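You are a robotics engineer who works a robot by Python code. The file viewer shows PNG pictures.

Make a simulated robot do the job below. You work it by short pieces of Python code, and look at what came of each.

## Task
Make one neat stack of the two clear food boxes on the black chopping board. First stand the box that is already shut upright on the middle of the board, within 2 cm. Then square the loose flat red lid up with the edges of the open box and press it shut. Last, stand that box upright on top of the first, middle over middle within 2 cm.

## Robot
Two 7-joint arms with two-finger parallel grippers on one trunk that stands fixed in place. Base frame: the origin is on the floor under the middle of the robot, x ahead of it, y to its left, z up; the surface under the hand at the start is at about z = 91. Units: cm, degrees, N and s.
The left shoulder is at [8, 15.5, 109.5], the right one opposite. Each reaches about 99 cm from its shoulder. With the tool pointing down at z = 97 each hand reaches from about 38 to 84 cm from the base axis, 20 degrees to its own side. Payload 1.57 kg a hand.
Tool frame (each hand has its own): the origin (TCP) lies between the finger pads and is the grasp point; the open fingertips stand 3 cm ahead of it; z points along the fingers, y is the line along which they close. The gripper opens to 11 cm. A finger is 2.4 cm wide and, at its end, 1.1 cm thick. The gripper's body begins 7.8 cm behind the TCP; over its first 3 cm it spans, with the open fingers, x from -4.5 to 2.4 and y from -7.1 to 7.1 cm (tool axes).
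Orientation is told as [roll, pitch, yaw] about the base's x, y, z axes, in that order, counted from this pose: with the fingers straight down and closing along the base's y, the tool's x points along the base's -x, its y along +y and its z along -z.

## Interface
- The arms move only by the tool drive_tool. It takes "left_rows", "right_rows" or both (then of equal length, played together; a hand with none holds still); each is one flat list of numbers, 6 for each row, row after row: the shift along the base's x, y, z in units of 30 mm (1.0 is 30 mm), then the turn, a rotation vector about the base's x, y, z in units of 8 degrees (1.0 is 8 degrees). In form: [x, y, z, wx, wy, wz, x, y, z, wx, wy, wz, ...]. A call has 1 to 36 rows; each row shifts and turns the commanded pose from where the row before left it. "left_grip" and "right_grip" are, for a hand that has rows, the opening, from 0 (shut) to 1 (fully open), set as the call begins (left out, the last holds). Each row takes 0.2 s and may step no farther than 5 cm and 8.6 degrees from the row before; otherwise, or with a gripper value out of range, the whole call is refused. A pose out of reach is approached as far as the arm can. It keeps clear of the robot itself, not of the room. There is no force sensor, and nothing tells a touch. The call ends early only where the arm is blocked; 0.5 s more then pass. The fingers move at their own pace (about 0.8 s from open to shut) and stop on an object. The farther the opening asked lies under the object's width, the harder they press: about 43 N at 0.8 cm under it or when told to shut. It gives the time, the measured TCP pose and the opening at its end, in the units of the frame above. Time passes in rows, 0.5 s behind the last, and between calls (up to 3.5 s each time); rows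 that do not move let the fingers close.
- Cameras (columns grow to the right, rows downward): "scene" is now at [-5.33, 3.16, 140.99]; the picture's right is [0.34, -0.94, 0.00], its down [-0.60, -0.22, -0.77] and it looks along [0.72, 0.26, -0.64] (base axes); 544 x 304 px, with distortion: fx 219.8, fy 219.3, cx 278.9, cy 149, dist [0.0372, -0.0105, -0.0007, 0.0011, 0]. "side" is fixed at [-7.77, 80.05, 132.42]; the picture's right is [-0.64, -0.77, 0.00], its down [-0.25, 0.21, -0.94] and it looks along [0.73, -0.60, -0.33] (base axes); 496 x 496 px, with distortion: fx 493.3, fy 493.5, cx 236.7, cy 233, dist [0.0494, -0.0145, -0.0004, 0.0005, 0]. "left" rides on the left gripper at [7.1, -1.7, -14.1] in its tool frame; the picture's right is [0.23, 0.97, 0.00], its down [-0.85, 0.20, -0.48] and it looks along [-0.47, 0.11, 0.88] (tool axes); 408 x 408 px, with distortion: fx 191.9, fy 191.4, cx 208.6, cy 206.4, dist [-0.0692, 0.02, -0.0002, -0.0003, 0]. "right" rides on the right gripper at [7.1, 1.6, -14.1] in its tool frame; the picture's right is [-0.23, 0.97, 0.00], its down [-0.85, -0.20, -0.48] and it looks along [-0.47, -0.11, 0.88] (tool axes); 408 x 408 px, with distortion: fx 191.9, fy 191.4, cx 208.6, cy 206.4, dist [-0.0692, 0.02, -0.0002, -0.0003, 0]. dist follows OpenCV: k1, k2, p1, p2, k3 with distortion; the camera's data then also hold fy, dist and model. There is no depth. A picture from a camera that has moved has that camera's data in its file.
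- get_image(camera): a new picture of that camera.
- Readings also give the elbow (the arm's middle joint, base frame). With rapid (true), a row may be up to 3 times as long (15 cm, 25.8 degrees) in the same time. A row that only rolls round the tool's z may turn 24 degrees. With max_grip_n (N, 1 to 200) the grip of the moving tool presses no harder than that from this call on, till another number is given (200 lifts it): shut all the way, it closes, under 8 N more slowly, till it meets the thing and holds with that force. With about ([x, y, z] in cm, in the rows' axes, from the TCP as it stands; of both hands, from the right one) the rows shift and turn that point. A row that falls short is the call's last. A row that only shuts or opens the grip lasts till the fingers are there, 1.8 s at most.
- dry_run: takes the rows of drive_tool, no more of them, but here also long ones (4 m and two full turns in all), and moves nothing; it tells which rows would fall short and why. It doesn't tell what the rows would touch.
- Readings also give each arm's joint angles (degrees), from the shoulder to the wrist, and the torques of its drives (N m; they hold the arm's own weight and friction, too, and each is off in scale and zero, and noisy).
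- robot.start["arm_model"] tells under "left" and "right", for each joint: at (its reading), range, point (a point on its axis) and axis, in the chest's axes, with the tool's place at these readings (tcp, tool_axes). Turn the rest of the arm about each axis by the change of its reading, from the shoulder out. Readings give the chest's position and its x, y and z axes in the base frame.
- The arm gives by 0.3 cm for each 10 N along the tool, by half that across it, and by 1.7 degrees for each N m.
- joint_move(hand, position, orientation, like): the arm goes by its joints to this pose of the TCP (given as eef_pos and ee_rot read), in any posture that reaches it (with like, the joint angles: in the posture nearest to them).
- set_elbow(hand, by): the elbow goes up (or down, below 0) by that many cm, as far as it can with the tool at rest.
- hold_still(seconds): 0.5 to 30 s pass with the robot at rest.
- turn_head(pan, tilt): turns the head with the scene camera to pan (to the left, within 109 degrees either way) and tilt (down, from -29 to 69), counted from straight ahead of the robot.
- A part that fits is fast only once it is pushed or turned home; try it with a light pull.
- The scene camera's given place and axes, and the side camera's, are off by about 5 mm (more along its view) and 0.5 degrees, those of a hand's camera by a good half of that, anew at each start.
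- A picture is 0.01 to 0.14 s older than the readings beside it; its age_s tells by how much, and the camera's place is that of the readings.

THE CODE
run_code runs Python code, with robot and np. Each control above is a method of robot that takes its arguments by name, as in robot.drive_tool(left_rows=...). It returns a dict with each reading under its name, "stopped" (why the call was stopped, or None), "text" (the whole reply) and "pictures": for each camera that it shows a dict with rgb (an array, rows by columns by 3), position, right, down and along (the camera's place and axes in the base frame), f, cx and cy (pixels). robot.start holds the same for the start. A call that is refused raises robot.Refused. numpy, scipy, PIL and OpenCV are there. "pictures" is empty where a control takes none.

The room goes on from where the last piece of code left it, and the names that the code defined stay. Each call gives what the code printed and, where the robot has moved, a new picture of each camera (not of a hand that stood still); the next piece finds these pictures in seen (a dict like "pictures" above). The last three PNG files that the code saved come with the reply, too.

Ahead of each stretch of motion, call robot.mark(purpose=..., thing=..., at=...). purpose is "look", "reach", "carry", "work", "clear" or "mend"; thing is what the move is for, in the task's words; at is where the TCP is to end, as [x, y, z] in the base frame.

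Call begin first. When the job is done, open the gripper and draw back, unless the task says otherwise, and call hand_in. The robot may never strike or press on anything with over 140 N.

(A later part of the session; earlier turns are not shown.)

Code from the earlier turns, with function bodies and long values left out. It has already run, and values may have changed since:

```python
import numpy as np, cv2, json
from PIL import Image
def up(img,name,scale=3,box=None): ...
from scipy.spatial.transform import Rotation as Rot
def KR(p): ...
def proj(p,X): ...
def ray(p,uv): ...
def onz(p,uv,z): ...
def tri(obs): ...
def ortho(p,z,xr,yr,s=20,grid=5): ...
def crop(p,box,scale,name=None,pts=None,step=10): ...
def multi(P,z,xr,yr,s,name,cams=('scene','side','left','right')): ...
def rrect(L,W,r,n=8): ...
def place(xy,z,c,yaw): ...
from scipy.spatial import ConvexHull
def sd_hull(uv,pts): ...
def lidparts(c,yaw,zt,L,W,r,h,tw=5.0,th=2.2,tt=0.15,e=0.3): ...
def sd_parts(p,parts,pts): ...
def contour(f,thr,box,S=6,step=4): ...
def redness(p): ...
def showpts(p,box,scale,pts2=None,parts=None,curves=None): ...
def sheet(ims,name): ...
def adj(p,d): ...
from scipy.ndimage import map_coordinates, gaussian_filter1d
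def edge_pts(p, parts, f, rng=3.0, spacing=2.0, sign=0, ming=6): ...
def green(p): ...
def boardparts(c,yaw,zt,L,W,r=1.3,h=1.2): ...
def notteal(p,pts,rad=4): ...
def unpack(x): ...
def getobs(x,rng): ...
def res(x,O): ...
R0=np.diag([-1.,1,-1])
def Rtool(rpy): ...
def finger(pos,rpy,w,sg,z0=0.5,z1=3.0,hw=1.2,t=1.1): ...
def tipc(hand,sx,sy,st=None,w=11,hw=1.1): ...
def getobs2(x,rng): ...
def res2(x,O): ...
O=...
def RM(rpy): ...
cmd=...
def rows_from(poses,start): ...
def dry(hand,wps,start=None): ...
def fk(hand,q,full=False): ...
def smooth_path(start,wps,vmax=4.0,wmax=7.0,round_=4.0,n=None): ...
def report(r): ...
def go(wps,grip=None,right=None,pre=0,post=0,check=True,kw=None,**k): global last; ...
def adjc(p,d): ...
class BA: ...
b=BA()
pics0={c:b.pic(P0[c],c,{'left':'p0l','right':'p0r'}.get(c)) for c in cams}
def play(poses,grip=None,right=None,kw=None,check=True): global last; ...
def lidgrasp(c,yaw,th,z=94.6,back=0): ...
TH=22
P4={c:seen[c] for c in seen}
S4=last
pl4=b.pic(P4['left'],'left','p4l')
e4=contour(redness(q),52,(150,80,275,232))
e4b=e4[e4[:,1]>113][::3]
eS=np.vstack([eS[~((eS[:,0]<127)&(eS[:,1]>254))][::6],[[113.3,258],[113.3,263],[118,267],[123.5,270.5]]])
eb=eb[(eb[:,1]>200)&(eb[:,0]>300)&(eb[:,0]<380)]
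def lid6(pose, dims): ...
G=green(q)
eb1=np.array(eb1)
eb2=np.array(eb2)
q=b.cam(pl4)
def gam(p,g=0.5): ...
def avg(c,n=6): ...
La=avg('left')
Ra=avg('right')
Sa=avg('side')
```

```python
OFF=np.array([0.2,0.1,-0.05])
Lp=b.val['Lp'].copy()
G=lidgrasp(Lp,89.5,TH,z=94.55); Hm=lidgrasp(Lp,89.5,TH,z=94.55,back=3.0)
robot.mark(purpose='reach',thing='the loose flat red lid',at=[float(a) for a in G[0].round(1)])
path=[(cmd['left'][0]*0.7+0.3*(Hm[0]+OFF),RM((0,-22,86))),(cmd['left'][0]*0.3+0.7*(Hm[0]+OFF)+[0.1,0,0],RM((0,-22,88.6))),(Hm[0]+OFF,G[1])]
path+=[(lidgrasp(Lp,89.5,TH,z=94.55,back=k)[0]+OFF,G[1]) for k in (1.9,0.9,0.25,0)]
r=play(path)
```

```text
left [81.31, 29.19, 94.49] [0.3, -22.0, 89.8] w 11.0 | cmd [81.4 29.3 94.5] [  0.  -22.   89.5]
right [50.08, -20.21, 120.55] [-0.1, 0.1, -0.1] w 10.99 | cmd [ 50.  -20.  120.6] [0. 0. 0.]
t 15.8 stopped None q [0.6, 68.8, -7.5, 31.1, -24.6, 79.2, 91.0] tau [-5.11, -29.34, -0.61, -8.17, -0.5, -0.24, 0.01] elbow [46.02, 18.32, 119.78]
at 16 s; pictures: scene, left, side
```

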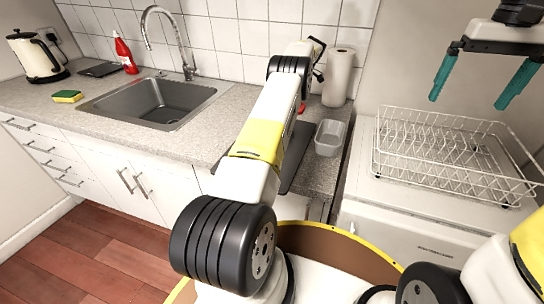

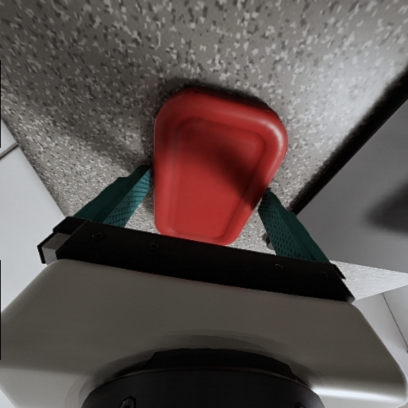

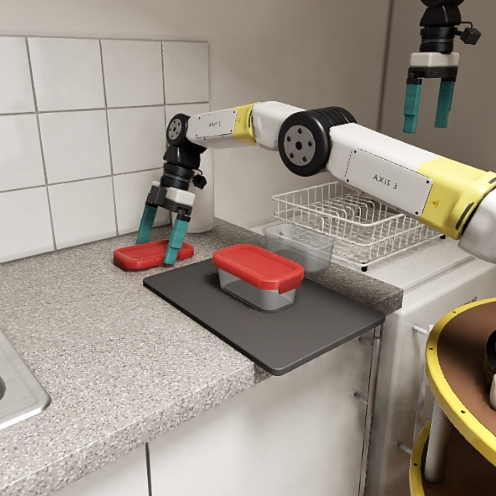

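```python
P5={c:seen[c] for c in seen}; S5=last
r=go([],grip=0.0,post=1,kw={'max_grip_n':40})
L6=avg('left',4); S6=last; Sd6=avg('side',4)
pl6=b.pic(L6,'left',None); q=b.cam(pl6)
sheet([showpts(gam(b.cam((P5['left'],'left',None)),.7),(135,70,305,255),4,None,b.models['L'](b.val)),showpts(gam(q,.7),(135,70,305,255),4,None,b.models['L'](b.val))],'a.png')
sheet([showpts(b.cam((Sd6,'side',None)),(105,200,210,280),10,None,b.models['L'](b.val))],'b.png')
```

```text
left [81.1, 29.23, 94.51] [0.5, -22.0, 89.6] w 9.68 | cmd [81.4 29.3 94.5] [  0.  -22.   89.5]
right [50.07, -20.21, 120.55] [-0.1, 0.1, -0.1] w 10.99 | cmd [ 50.  -20.  120.6] [0. 0. 0.]
t 17.7 stopped None q [0.7, 69.1, -7.5, 30.5, -24.5, 79.7, 90.7] tau [-5.11, -28.72, -0.43, -8.79, -0.4, -0.14, 0.01] elbow [46.11, 18.37, 119.61]
at 18 s; pictures: scene, left, side, a.png, b.png
```

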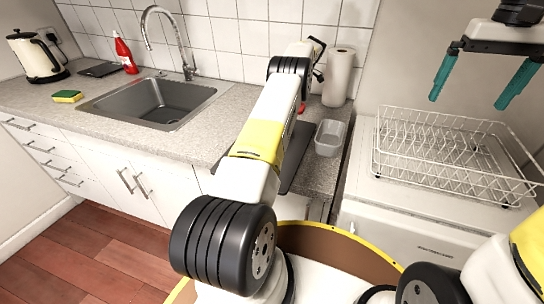

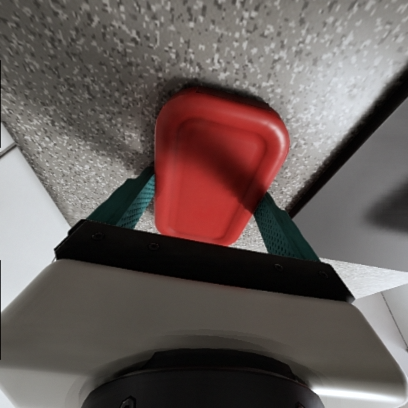

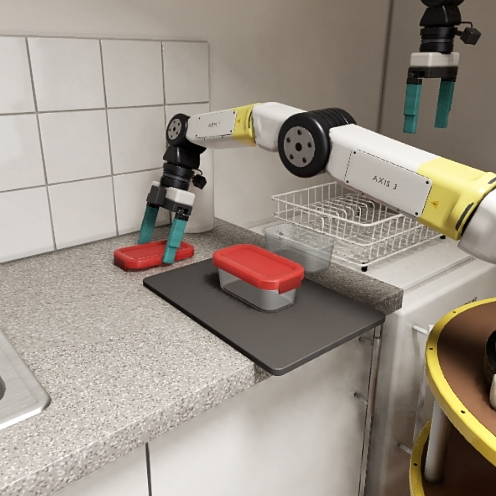

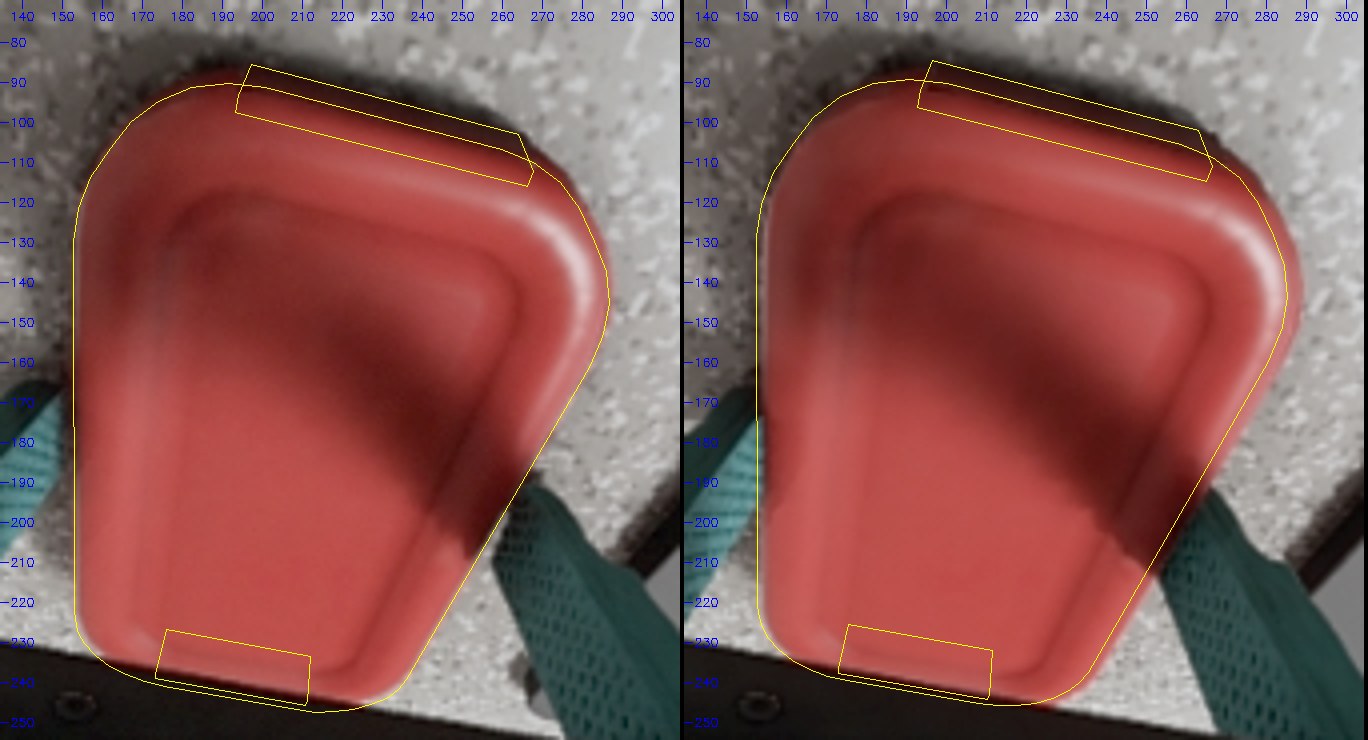

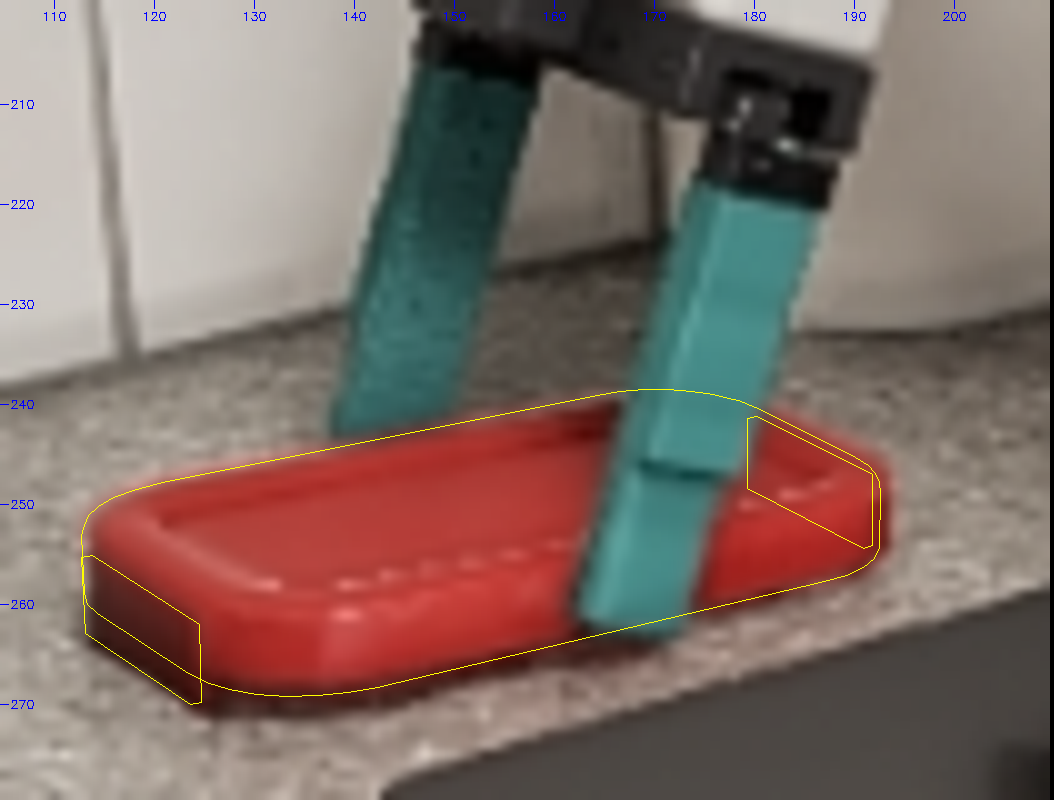

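```python
def rimcurve(v,d=0,dz=0): 
    o=v['O']; L,W,r=v['rim']; return place(rrect(L+2*d,W+2*d,r+d,10),o[3]+dz,o[:2],o[2])
def ridge_pts(p,curve,f,rng=2.5,spacing=2.0,minr=2.0,sg=8):
    uv=proj(p,curve); V=uv[ConvexHull(uv).vertices]; V2=np.vstack([V,V[:1]])
    sl=np.r_[0,np.cumsum(np.linalg.norm(np.diff(V2,axis=0),axis=1))]; ss=np.arange(0,sl[-1],spacing)
    g=lambda t:np.c_[np.interp(t%sl[-1],sl,V2[:,0]),np.interp(t%sl[-1],sl,V2[:,1])]
    X=g(ss); T=g(ss+.7)-g(ss-.7); T/=np.linalg.norm(T,axis=1)[:,None]; N=np.c_[T[:,1],-T[:,0]]; out=[]
    for x,t,n in zip(X,T,N):
        if not(rng+4<x[0]<f.shape[1]-rng-5 and rng+4<x[1]<f.shape[0]-rng-5): continue
        k=np.arange(-rng-3,rng+3.01,0.1)
        pr=np.mean([map_coordinates(f,[(x[1]+k*n[1]+o*t[1]),(x[0]+k*n[0]+o*t[0])],order=1) for o in(-2,-1,0,1,2)],0)
        d=-gaussian_filter1d(pr,sg,order=2,mode='nearest',truncate=6)*100; d=d[30:-30]; k=k[30:-30]; i=d.argmax()
        if d[i]>minr and 1<i<len(k)-2: out.append(x+k[i]*n)
    return np.array(out)
b.add('O',[59.9,7.0,0,97.2]); b.add('rim',[15.4,8.4,2.1],[1,1,.5])
b.models['O']=lambda v:[rimcurve(v)]
pr4=b.pic(Ra,'right','p4r'); b.pri['p4r']=(np.zeros(6),np.array([.09]*3+[.1]*3))
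rimpics=[pics0['right'],pr4,pics0['scene']]
nE=len(b.edges)
for it in range(2):
    b.edges=b.edges[:nE]; RE=[]
    for pic in rimpics:
        q=b.cam(pic); e=ridge_pts(q,rimcurve(b.val),green(q),2.0,2.5,3.0); e=notteal(q,e,3); RE.append(e); b.edges.append((pic,'O',e,0.8))
    # the side camera: both ends of the rim
    b.edges.append(((Sa,'side',None),'O',np.array([[262.6,230.3],[333.0,241.0],[285,223.4],[272,225.3],[297,243],[305,246.2]]),1.2))
    b.solve(['O','rim','p4r','p0r'])
b.show(); b.errs()
sheet([showpts(b.cam(rimpics[0]),(205,132,270,222),8,RE[0],None,[rimcurve(b.val)]),showpts(b.cam(rimpics[1]),(310,112,380,205),8,RE[1],None,[rimcurve(b.val)]),showpts(b.cam(rimpics[2]),(308,112,355,162),9,RE[2],None,[rimcurve(b.val)])],'a.png')
sheet([showpts(b.cam((Sa,'side',None)),(255,215,345,280),12,None,None,[rimcurve(b.val)])],'b.png')
```

```text
O [60.04  7.06 -0.35 96.88] +- [0.08 0.04 0.3  0.1 ]
rim [15.43  8.5   2.46] +- [0.08 0.05 0.11]
p4r [ 0.02  0.01  0.06 -0.01 -0.04 -0.01] +- [0.08 0.07 0.1  0.09 0.09 0.09]
p0r [ 0.02  0.05 -0.04 -0.01  0.02  0.04] +- [0.06 0.07 0.06 0.08 0.07 0.08]
scene None B 28 0.15 | side None B 70 0.09 | left p0l B 37 0.39 | right p0r B 57 0.32 | side None A 65 0.15 | left p0l A 40 0.14 | left p1l A 101 0.15 | left p1l B 21 0.2 | left p1l L 38 0.19 | left p4l L 130 0.14 | left p4l L 5 0.48 | side None L 44 0.38 | scene None L 19 0.17 | left p4l B 9 0.2 | left p4l Btop 13 0.1 | right p0r O 80 0.11 | right p4r O 73 0.13 | scene None O 29 0.3 | side None O 6 1.42 | 
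[('left', [0.2, -0.2]), ('left', [0.3, 0.1]), ('left', [-0.2, 0.4]), ('left', [-0.5, -0.7]), ('right', [-0.1, -0.0]), ('right', [0.1, -0.1]), ('right', [-0.4, 0.3]), ('right', [0.3, -0.4]), ('side', [0.2, -0.2]), ('side', [-1.2, -0.2]), ('side', [-0.9, -0.3]), ('side', [-0.1, -0.5]), ('side', [0.0, -0.2]), ('side', [0.5, -0.7]), ('side', [0.5, 2.5]), ('side', [-0.9, 0.1])]
at 18 s; pictures: a.png, b.png
```

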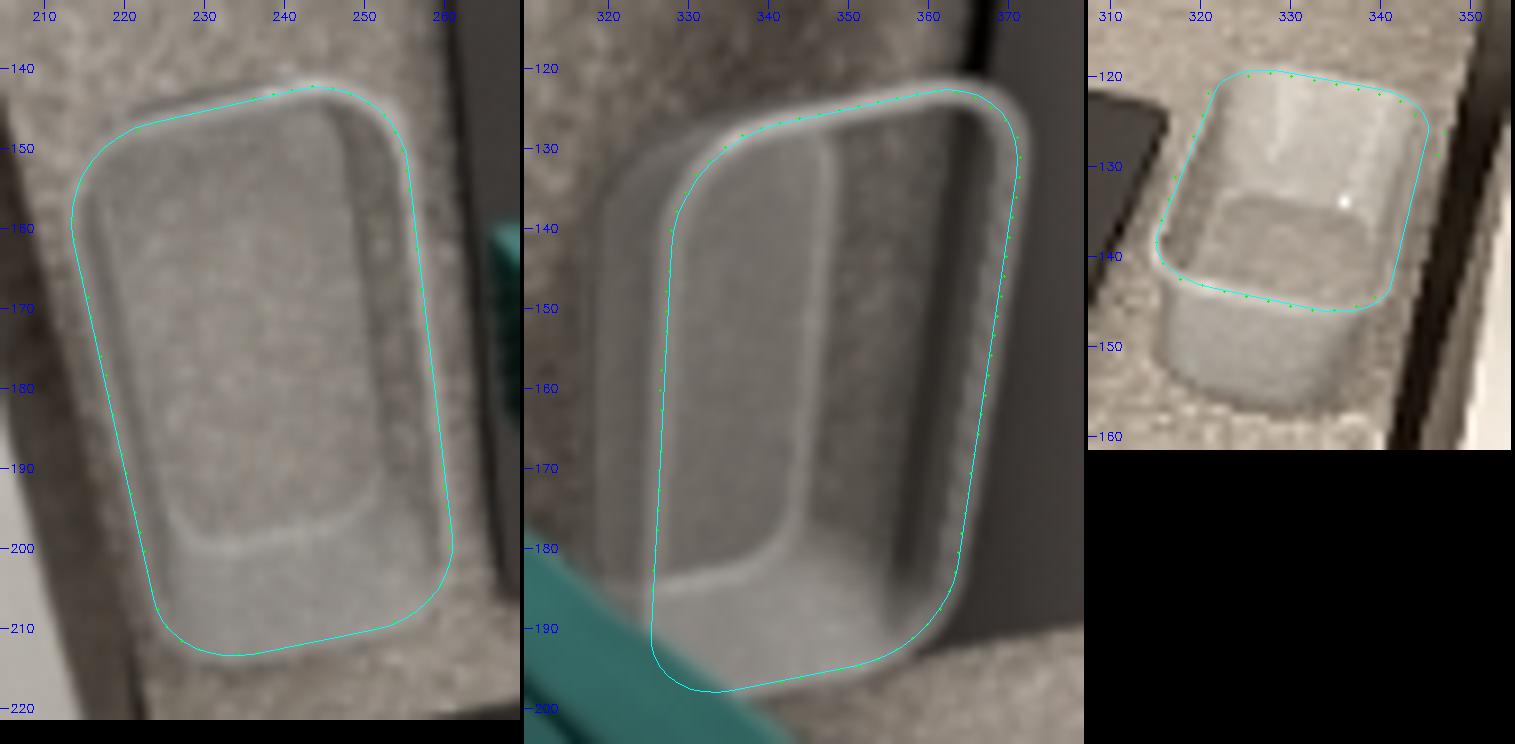

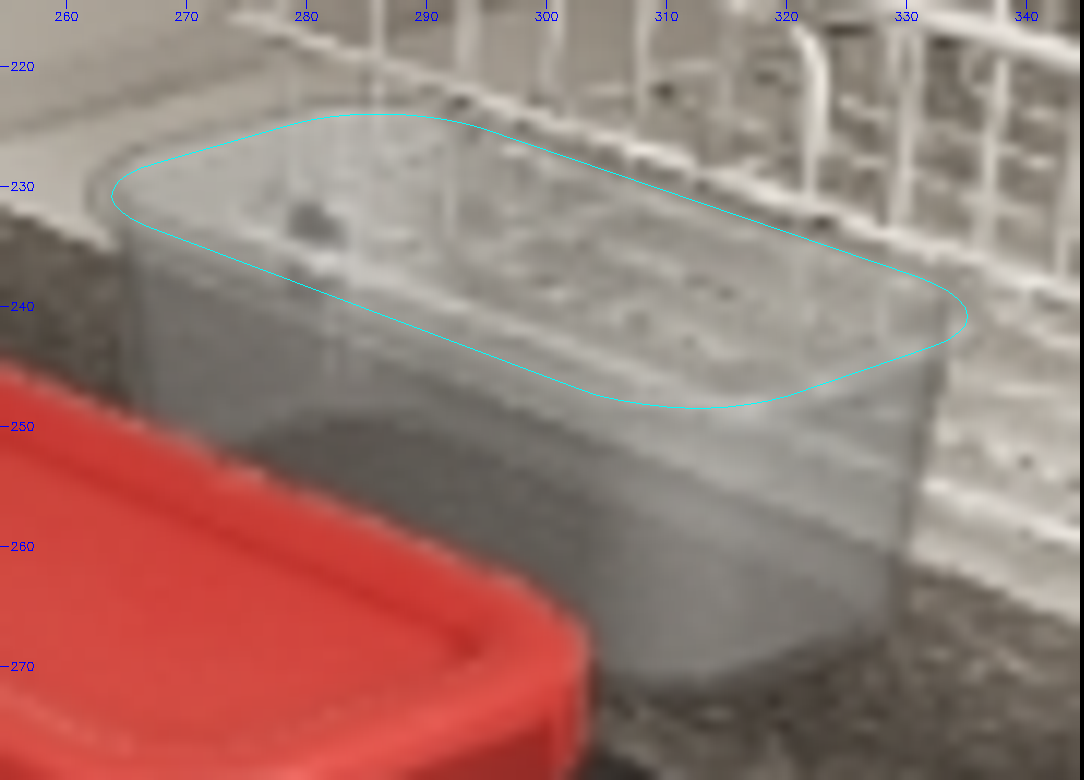

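```python
qs=b.cam(pics0['scene']); qd=b.cam(pics0['side'])
print('rack near corner',tri([(qs,(379,148.5)),(qd,(365,225))]),'far',tri([(qs,(379,106)),(qd,(272.5,197))]))
def toolT(st,hand='left'): return np.array(st[hand+'_eef_pos']),Rtool(st[hand+'_ee_rot'])
pT,RT_=toolT(S6)
cL=np.array([*b.val['Lp'][:2],b.val['zc'][0]+b.val['Lp'][3]]); RL=RM((b.val['Lt'][1],b.val['Lt'][0],b.val['Lp'][2])).as_matrix()
c_in=RT_.T@(cL-pT); R_in=RT_.T@RL
print(c_in,Rot.from_matrix(R0@R_in).as_euler('xyz',degrees=True))
c_in[1]=0; R_in=R0@RM((0,19.2,0)).as_matrix()
def tcp_for(c,yaw,c_in,R_in,pitch=0,roll=0):
    Rl=RM((roll,pitch,yaw)).as_matrix(); Rt=Rl@R_in.T
    return np.array(c)-Rt@c_in, Rot.from_matrix(Rt@R0)
W=tcp_for((64.5,10.3,104.3),-0.3,c_in,R_in); print(W[0],W[1].as_euler('xyz',degrees=True))
F=tcp_for((60.04,7.06,97.75),-0.3,c_in,R_in); print(F[0])
up1=lidgrasp(Lp,89.5,TH,z=94.55,back=7)
path=smooth_path(cmd['left'],[(cmd['left'][0]+[-0.6,-1.2,6.5],cmd['left'][1]),((74,21,106.5),(0,-20,50)),(W[0],W[1])],vmax=4.0,wmax=7.8,round_=3)
print(len(path)); print(robot.dry_run(left_rows=rows_from(path+[F],cmd['left']))['text'])
for p,R in path[:6]: print(p.round(1),R.as_euler('xyz',degrees=True).round(1))
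robot.mark(purpose='carry',thing='the loose flat red lid',at=[float(a) for a in F[0].round(1)])
r=play(path)
```

```text
rack near corner (array([54.68491895, -8.33165243, 97.46586356]), [array([-0.1,  0.8]), array([-0.6, -1. ])]) far (array([83.94258883, -8.14939994, 97.48830743]), [array([ 0. , -0.3]), array([0.2, 0.5])])
[-0.28389212 -0.11474298  1.47167347] [-0.74178075 19.17636849 -0.16583591]
[ 63.74792498  10.30393789 105.596451  ] [ 2.48480834e-17 -1.92000000e+01 -3.00000000e-01]
[59.28792498  7.06393789 99.046451  ]
16
every row is in reach
[81.3 29.1 95.4] [  0.  -22.   89.5]
[81.1 28.6 98.2] [  0.  -22.   89.5]
[ 80.4  27.7 101. ] [  0.  -21.9  86.9]
[ 79.2  26.4 102.3] [  0.1 -21.5  80.1]
[ 77.9  25.1 103.3] [  0.2 -21.2  72.7]
[ 76.6  23.8 104.4] [  0.2 -20.8  65.3]
left [63.57, 10.12, 105.57] [0.2, -19.4, -0.2] w 9.68 | cmd [ 63.75  10.3  105.6 ] [ -0.  -19.2  -0.3]
right [50.08, -20.22, 120.55] [0.0, 0.1, -0.1] w 10.99 | cmd [ 50.  -20.  120.6] [0. 0. 0.]
t 21.8 stopped None q [3.9, 21.4, 17.4, 105.3, -29.9, 40.1, 30.5] tau [-3.89, -17.19, 2.55, -8.25, -0.05, -0.61, 0.01] elbow [25.69, 20.98, 144.33]
at 22 s; pictures: scene, left, side
```

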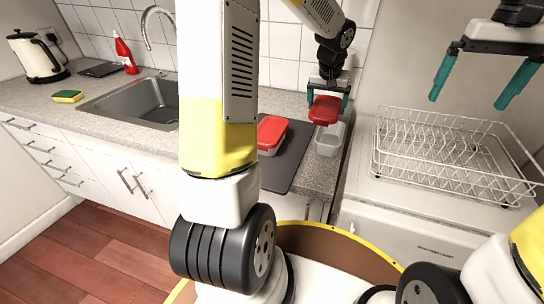

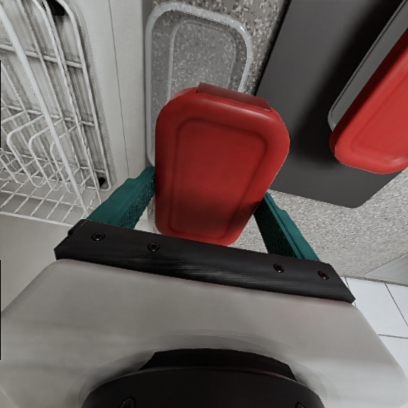

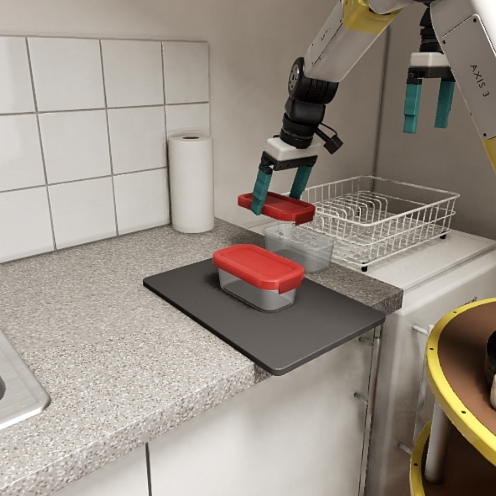

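```python
S7=last; L7=avg('left',4); Sd7=avg('side',4); Sc7=avg('scene',4); R7=avg('right',4)
pT,RT_=toolT(S7); c7=pT+RT_@c_in; e7=Rot.from_matrix(RT_@R_in).as_euler('xyz',degrees=True)
b.add('H7',[c7[0],c7[1],e7[2],c7[2],e7[1],e7[0]]); print(b.val['H7'])
b.models['H7']=lambda v:lid6(v['H7'],v['lid'])
pl7=b.pic(L7,'left','p7l'); b.pri['p7l']=(np.zeros(6),np.array([.09]*3+[.1]*3))
sheet([showpts(gam(b.cam(pl7),.75),(130,0,305,255),5,None,b.models['H7'](b.val),[rimcurve(b.val)])],'a.png')
sheet([showpts(b.cam((Sd7,'side',None)),(230,170,345,280),8,None,b.models['H7'](b.val)),showpts(b.cam((Sc7,'scene',None)),(298,85,358,162),9,None,b.models['H7'](b.val))],'b.png')
sheet([showpts(b.cam((R7,'right','p4r')),(300,100,408,240),7,None,b.models['H7'](b.val))],'c.png')
```

```text
[ 64.32661655  10.12249603  -0.13422639 104.27619063  -0.20010828
   0.18864564]
at 22 s; pictures: a.png, b.png, c.png
```

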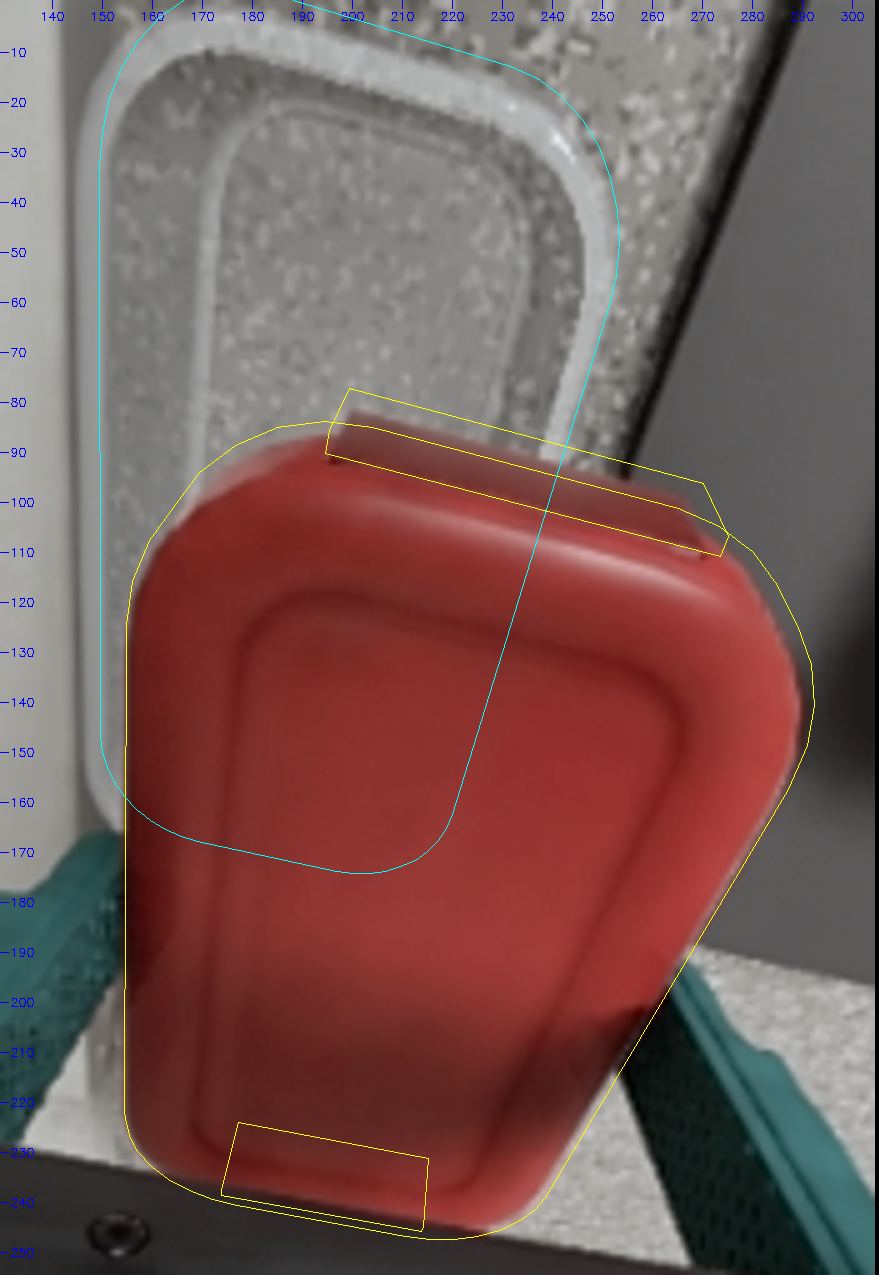

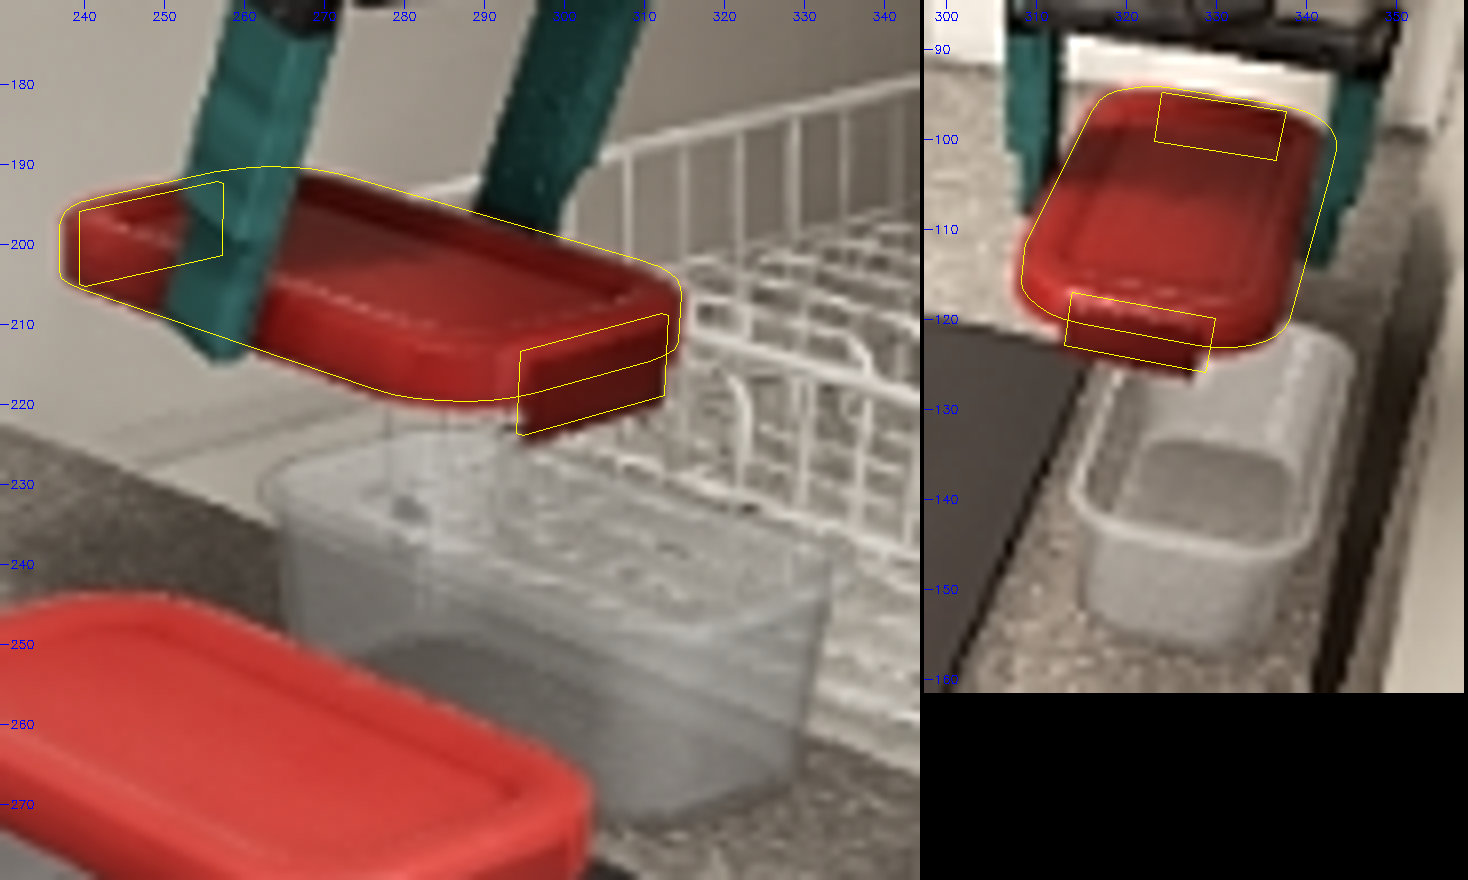

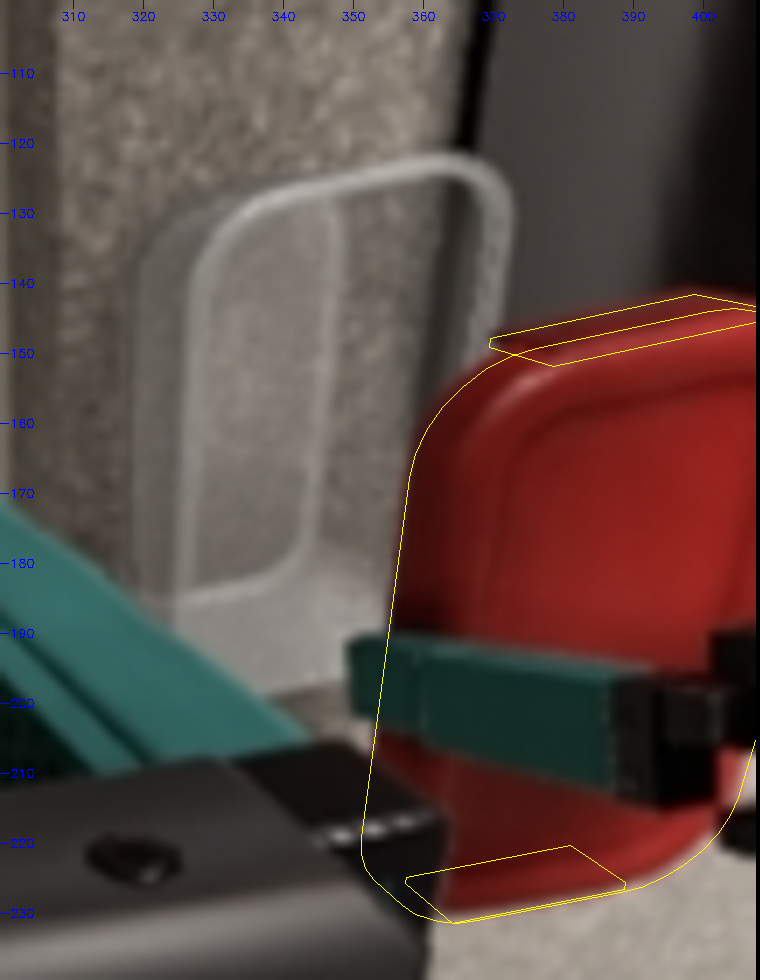

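```python
def notmask(pts,fn): return pts[~fn(pts[:,0],pts[:,1])]
def inside_red(p,pts,rad=2,thr=28):
    m=cv2.dilate((redness(p)>thr).astype(np.uint8),np.ones((2*rad+1,2*rad+1),np.uint8)); return m[pts[:,1].round().astype(int),pts[:,0].round().astype(int)]>0
ps7=(Sd7,'side',None); pc7=(Sc7,'scene',None); pr7=(R7,'right','p4r')
b.add('A2',[52.1,26.4,-.6,99.05]); b.models['A2']=lambda v:lidparts(v['A2'][:2],v['A2'][2],v['A2'][3],*v['lid'])
b.edges=b.edges[:nE]
for n in ('p0l','p0r','p1l','p4l','p4r','p7l'): b.pri[n]=(np.zeros(6),np.array([.15]*3+[.2]*3))
base_edges=[(pic,m,e[::2] if len(e)>30 else e,w) for pic,m,e,w in b.edges]
b.val['O'][0]+=0.4
def collect(rng):
    E={}
    q=b.cam(pl7); G=green(q)
    e=edge_pts(q,b.models['H7'](b.val),G,rng*2,4,1,7); e=notteal(q,e,3); e=notmask(e,lambda u,v:(v>228+0.17*(u-150))|((u<160)&(v>160)&(v<222))|((u>248)&(v>186)&(v<216)))
    E['H_l']=(pl7,'H7',e,0.7)
    e=ridge_pts(q,rimcurve(b.val),G,rng*2,4,0.8,20); e=e[~inside_red(q,e,5)]; e=notmask(e,lambda u,v:(u<155)|(v>160)); E['O_l']=(pl7,'O',e,0.8)
    e=notteal(q,edge_pts(q,b.models['B'](b.val),G,rng*2,8,1,12),3); e=notmask(e,lambda u,v:(v<170)|(u<275)); e=e[~inside_red(q,e,4)]; E['B_l']=(pl7,'B',e,0.8)
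    q=b.cam(ps7); G=green(q)
    e=edge_pts(q,b.models['H7'](b.val),G,rng,3,1,8); e=notmask(e,lambda u,v:((u>248)&(u<268))|((u>287)&(u<302)&(v<205))); E['H_s']=(ps7,'H7',e,0.6)
    e=contour(redness(q),70,(205,238,312,300))[::10]; E['A_s']=(ps7,'A2',e,0.8)
    q=b.cam(pc7); G=green(q)
    e=edge_pts(q,b.models['H7'](b.val),G,rng,2,1,12); e=notteal(q,e,2); e=notmask(e,lambda u,v:((u>339)&(v<116))|((u<314)&(v<109))); E['H_c']=(pc7,'H7',e,0.7)
    e=ridge_pts(q,rimcurve(b.val),G,2,2,3); e=e[e[:,1]>128]; E['O_c']=(pc7,'O',e,0.7)
    q=b.cam(pr7); G=green(q)
    e=edge_pts(q,b.models['H7'](b.val),G,rng,3,1,6); e=notmask(e,lambda u,v:((v>186)&(u<366))|((u>398)&(v>190))|((v<150)&(u>372))); E['H_r']=(pr7,'H7',e,0.8)
    q=b.cam(pr4); e=notteal(q,ridge_pts(q,rimcurve(b.val),green(q),2,4,3),3); e=e[e[:,1]<186]; E['O_r4']=(pr4,'O',e,0.8)
    e=notteal(q,edge_pts(q,b.models['B'](b.val),green(q),2,8,1,8),3); E['B_r4']=(pr4,'B',e[e[:,1]<195],1.0)
    q=b.cam(pics0['right']); e=ridge_pts(q,rimcurve(b.val),green(q),2,4,3); e=e[e[:,1]<203]; E['O_r0']=(pics0['right'],'O',e,0.8)
    return E
for rng in (3,1.8):
    E=collect(rng); b.edges=base_edges+list(E.values())
    b.solve(['H7','O','rim','p7l','p4r','p0r','A2'] if rng==3 else None,nfev=12)
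b.show(); b.errs()
def ov(keys,box,sc,m='H7'):
    pic=E[keys[0]][0]; return showpts(gam(b.cam(pic),.8),box,sc,np.vstack([E[k][2] for k in keys]),b.models[m](b.val)+b.models['A2'](b.val)+b.models['B'](b.val),[rimcurve(b.val)])
sheet([ov(['H_l','O_l','B_l'],(130,0,408,255),5)],'a.png')
sheet([ov(['H_s','A_s'],(205,170,345,300),7),ov(['H_c','O_c'],(298,85,358,162),9)],'b.png')
sheet([ov(['H_r','O_r4','B_r4'],(300,100,408,240),7)],'c.png')
```

```text
c_scene [ 0.21 -0.09  0.38 -0.08  0.53 -0.02] +- [0.36 0.27 0.3  0.2  0.27 0.22]
c_side [ 0.05  0.01  0.2  -0.2  -0.12  0.1 ] +- [0.22 0.16 0.2  0.11 0.14 0.1 ]
c_left [ 0.32  0.16 -0.16  0.21 -0.35  0.2 ] +- [0.07 0.07 0.09 0.19 0.2  0.16]
c_right [-0.15  0.18 -0.18  0.02  0.05  0.33] +- [0.08 0.07 0.1  0.2  0.19 0.18]
zc [90.89] +- [0.1]
board [52.22 26.39 -0.85 38.48 25.14  1.33] +- [0.1  0.08 0.17 0.12 0.09 0.1 ]
lid [16.67  9.76  2.89  1.68  4.92  2.6 ] +- [0.08 0.05 0.05 0.06 0.05 0.06]
A [60.47 57.78 -0.12 97.77] +- [0.13 0.09 0.26 0.11]
Lp [81.26 29.99 89.74  2.35] +- [0.13 0.12 0.33 0.13]
p0l [ 0.02  0.24 -0.08  0.07 -0.02 -0.1 ] +- [0.11 0.16 0.13 0.19 0.16 0.17]
p0r [ 0.02  0.08 -0.03  0.01  0.07 -0.  ] +- [0.11 0.13 0.12 0.16 0.16 0.16]
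p1l [ 0.01  0.02 -0.06  0.05 -0.29 -0.01] +- [0.11 0.1  0.12 0.18 0.23 0.16]
lid2 [16.44  9.69  2.72  1.65  4.81  2.27] +- [0.21 0.09 0.14 0.15 0.4  0.28]
p4l [-0.05 -0.07  0.01  0.02 -0.01  0.01] +- [0.12 0.12 0.14 0.18 0.18 0.17]
Lt [-2.8  -0.16] +- [0.46 0.89]
O [60.13  7.06 -0.1  96.82] +- [0.22 0.09 0.39 0.1 ]
rim [15.37  8.46  2.38] +- [0.41 0.05 0.07]
p4r [-0.01  0.02  0.   -0.04 -0.02  0.11] +- [0.12 0.13 0.13 0.16 0.16 0.18]
H7 [ 64.26  10.12  -0.36 104.23  -0.71   1.21] +- [0.1  0.09 0.27 0.09 0.23 0.37]
p7l [ 0.12 -0.07 -0.42 -0.04  0.14  0.29] +- [0.11 0.09 0.12 0.17 0.21 0.23]
A2 [52.52 25.75 -1.04 98.75] +- [0.43 0.4  1.   0.26]
scene None B 28 0.17 | side None B 35 0.14 | left p0l B 19 0.35 | right p0r B 29 0.35 | side None A 33 0.14 | left p0l A 20 0.16 | left p1l A 51 0.15 | left p1l B 21 0.2 | left p1l L 19 0.12 | left p4l L 65 0.14 | left p4l L 5 0.26 | side None L 22 0.36 | scene None L 19 0.16 | left p4l B 9 0.27 | left p4l Btop 13 0.08 | left p7l H7 69 0.21 | left p7l O 36 0.54 | left p7l B 16 0.3 | side None H7 46 0.09 | side None A2 31 0.32 | scene None H7 42 0.15 | scene None O 28 0.09 | right p4r H7 28 0.2 | right p4r O 39 0.17 | right p4r B 29 0.23 | right p0r O 39 0.07 | 
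[('left', [0.3, -0.1]), ('left', [0.3, 0.2]), ('left', [-0.2, 0.4]), ('left', [-0.5, -0.7]), ('right', [-0.2, -0.0]), ('right', [0.1, -0.1]), ('right', [-0.3, 0.4]), ('right', [0.4, -0.3]), ('side', [0.3, -0.3]), ('side', [-1.1, -0.2]), ('side', [-0.8, -0.3]), ('side', [0.1, -0.2]), ('side', [0.2, 0.1]), ('side', [0.7, -0.4]), ('side', [0.7, 2.5]), ('side', [-0.7, 0.2])]
at 22 s; pictures: a.png, b.png, c.png
```

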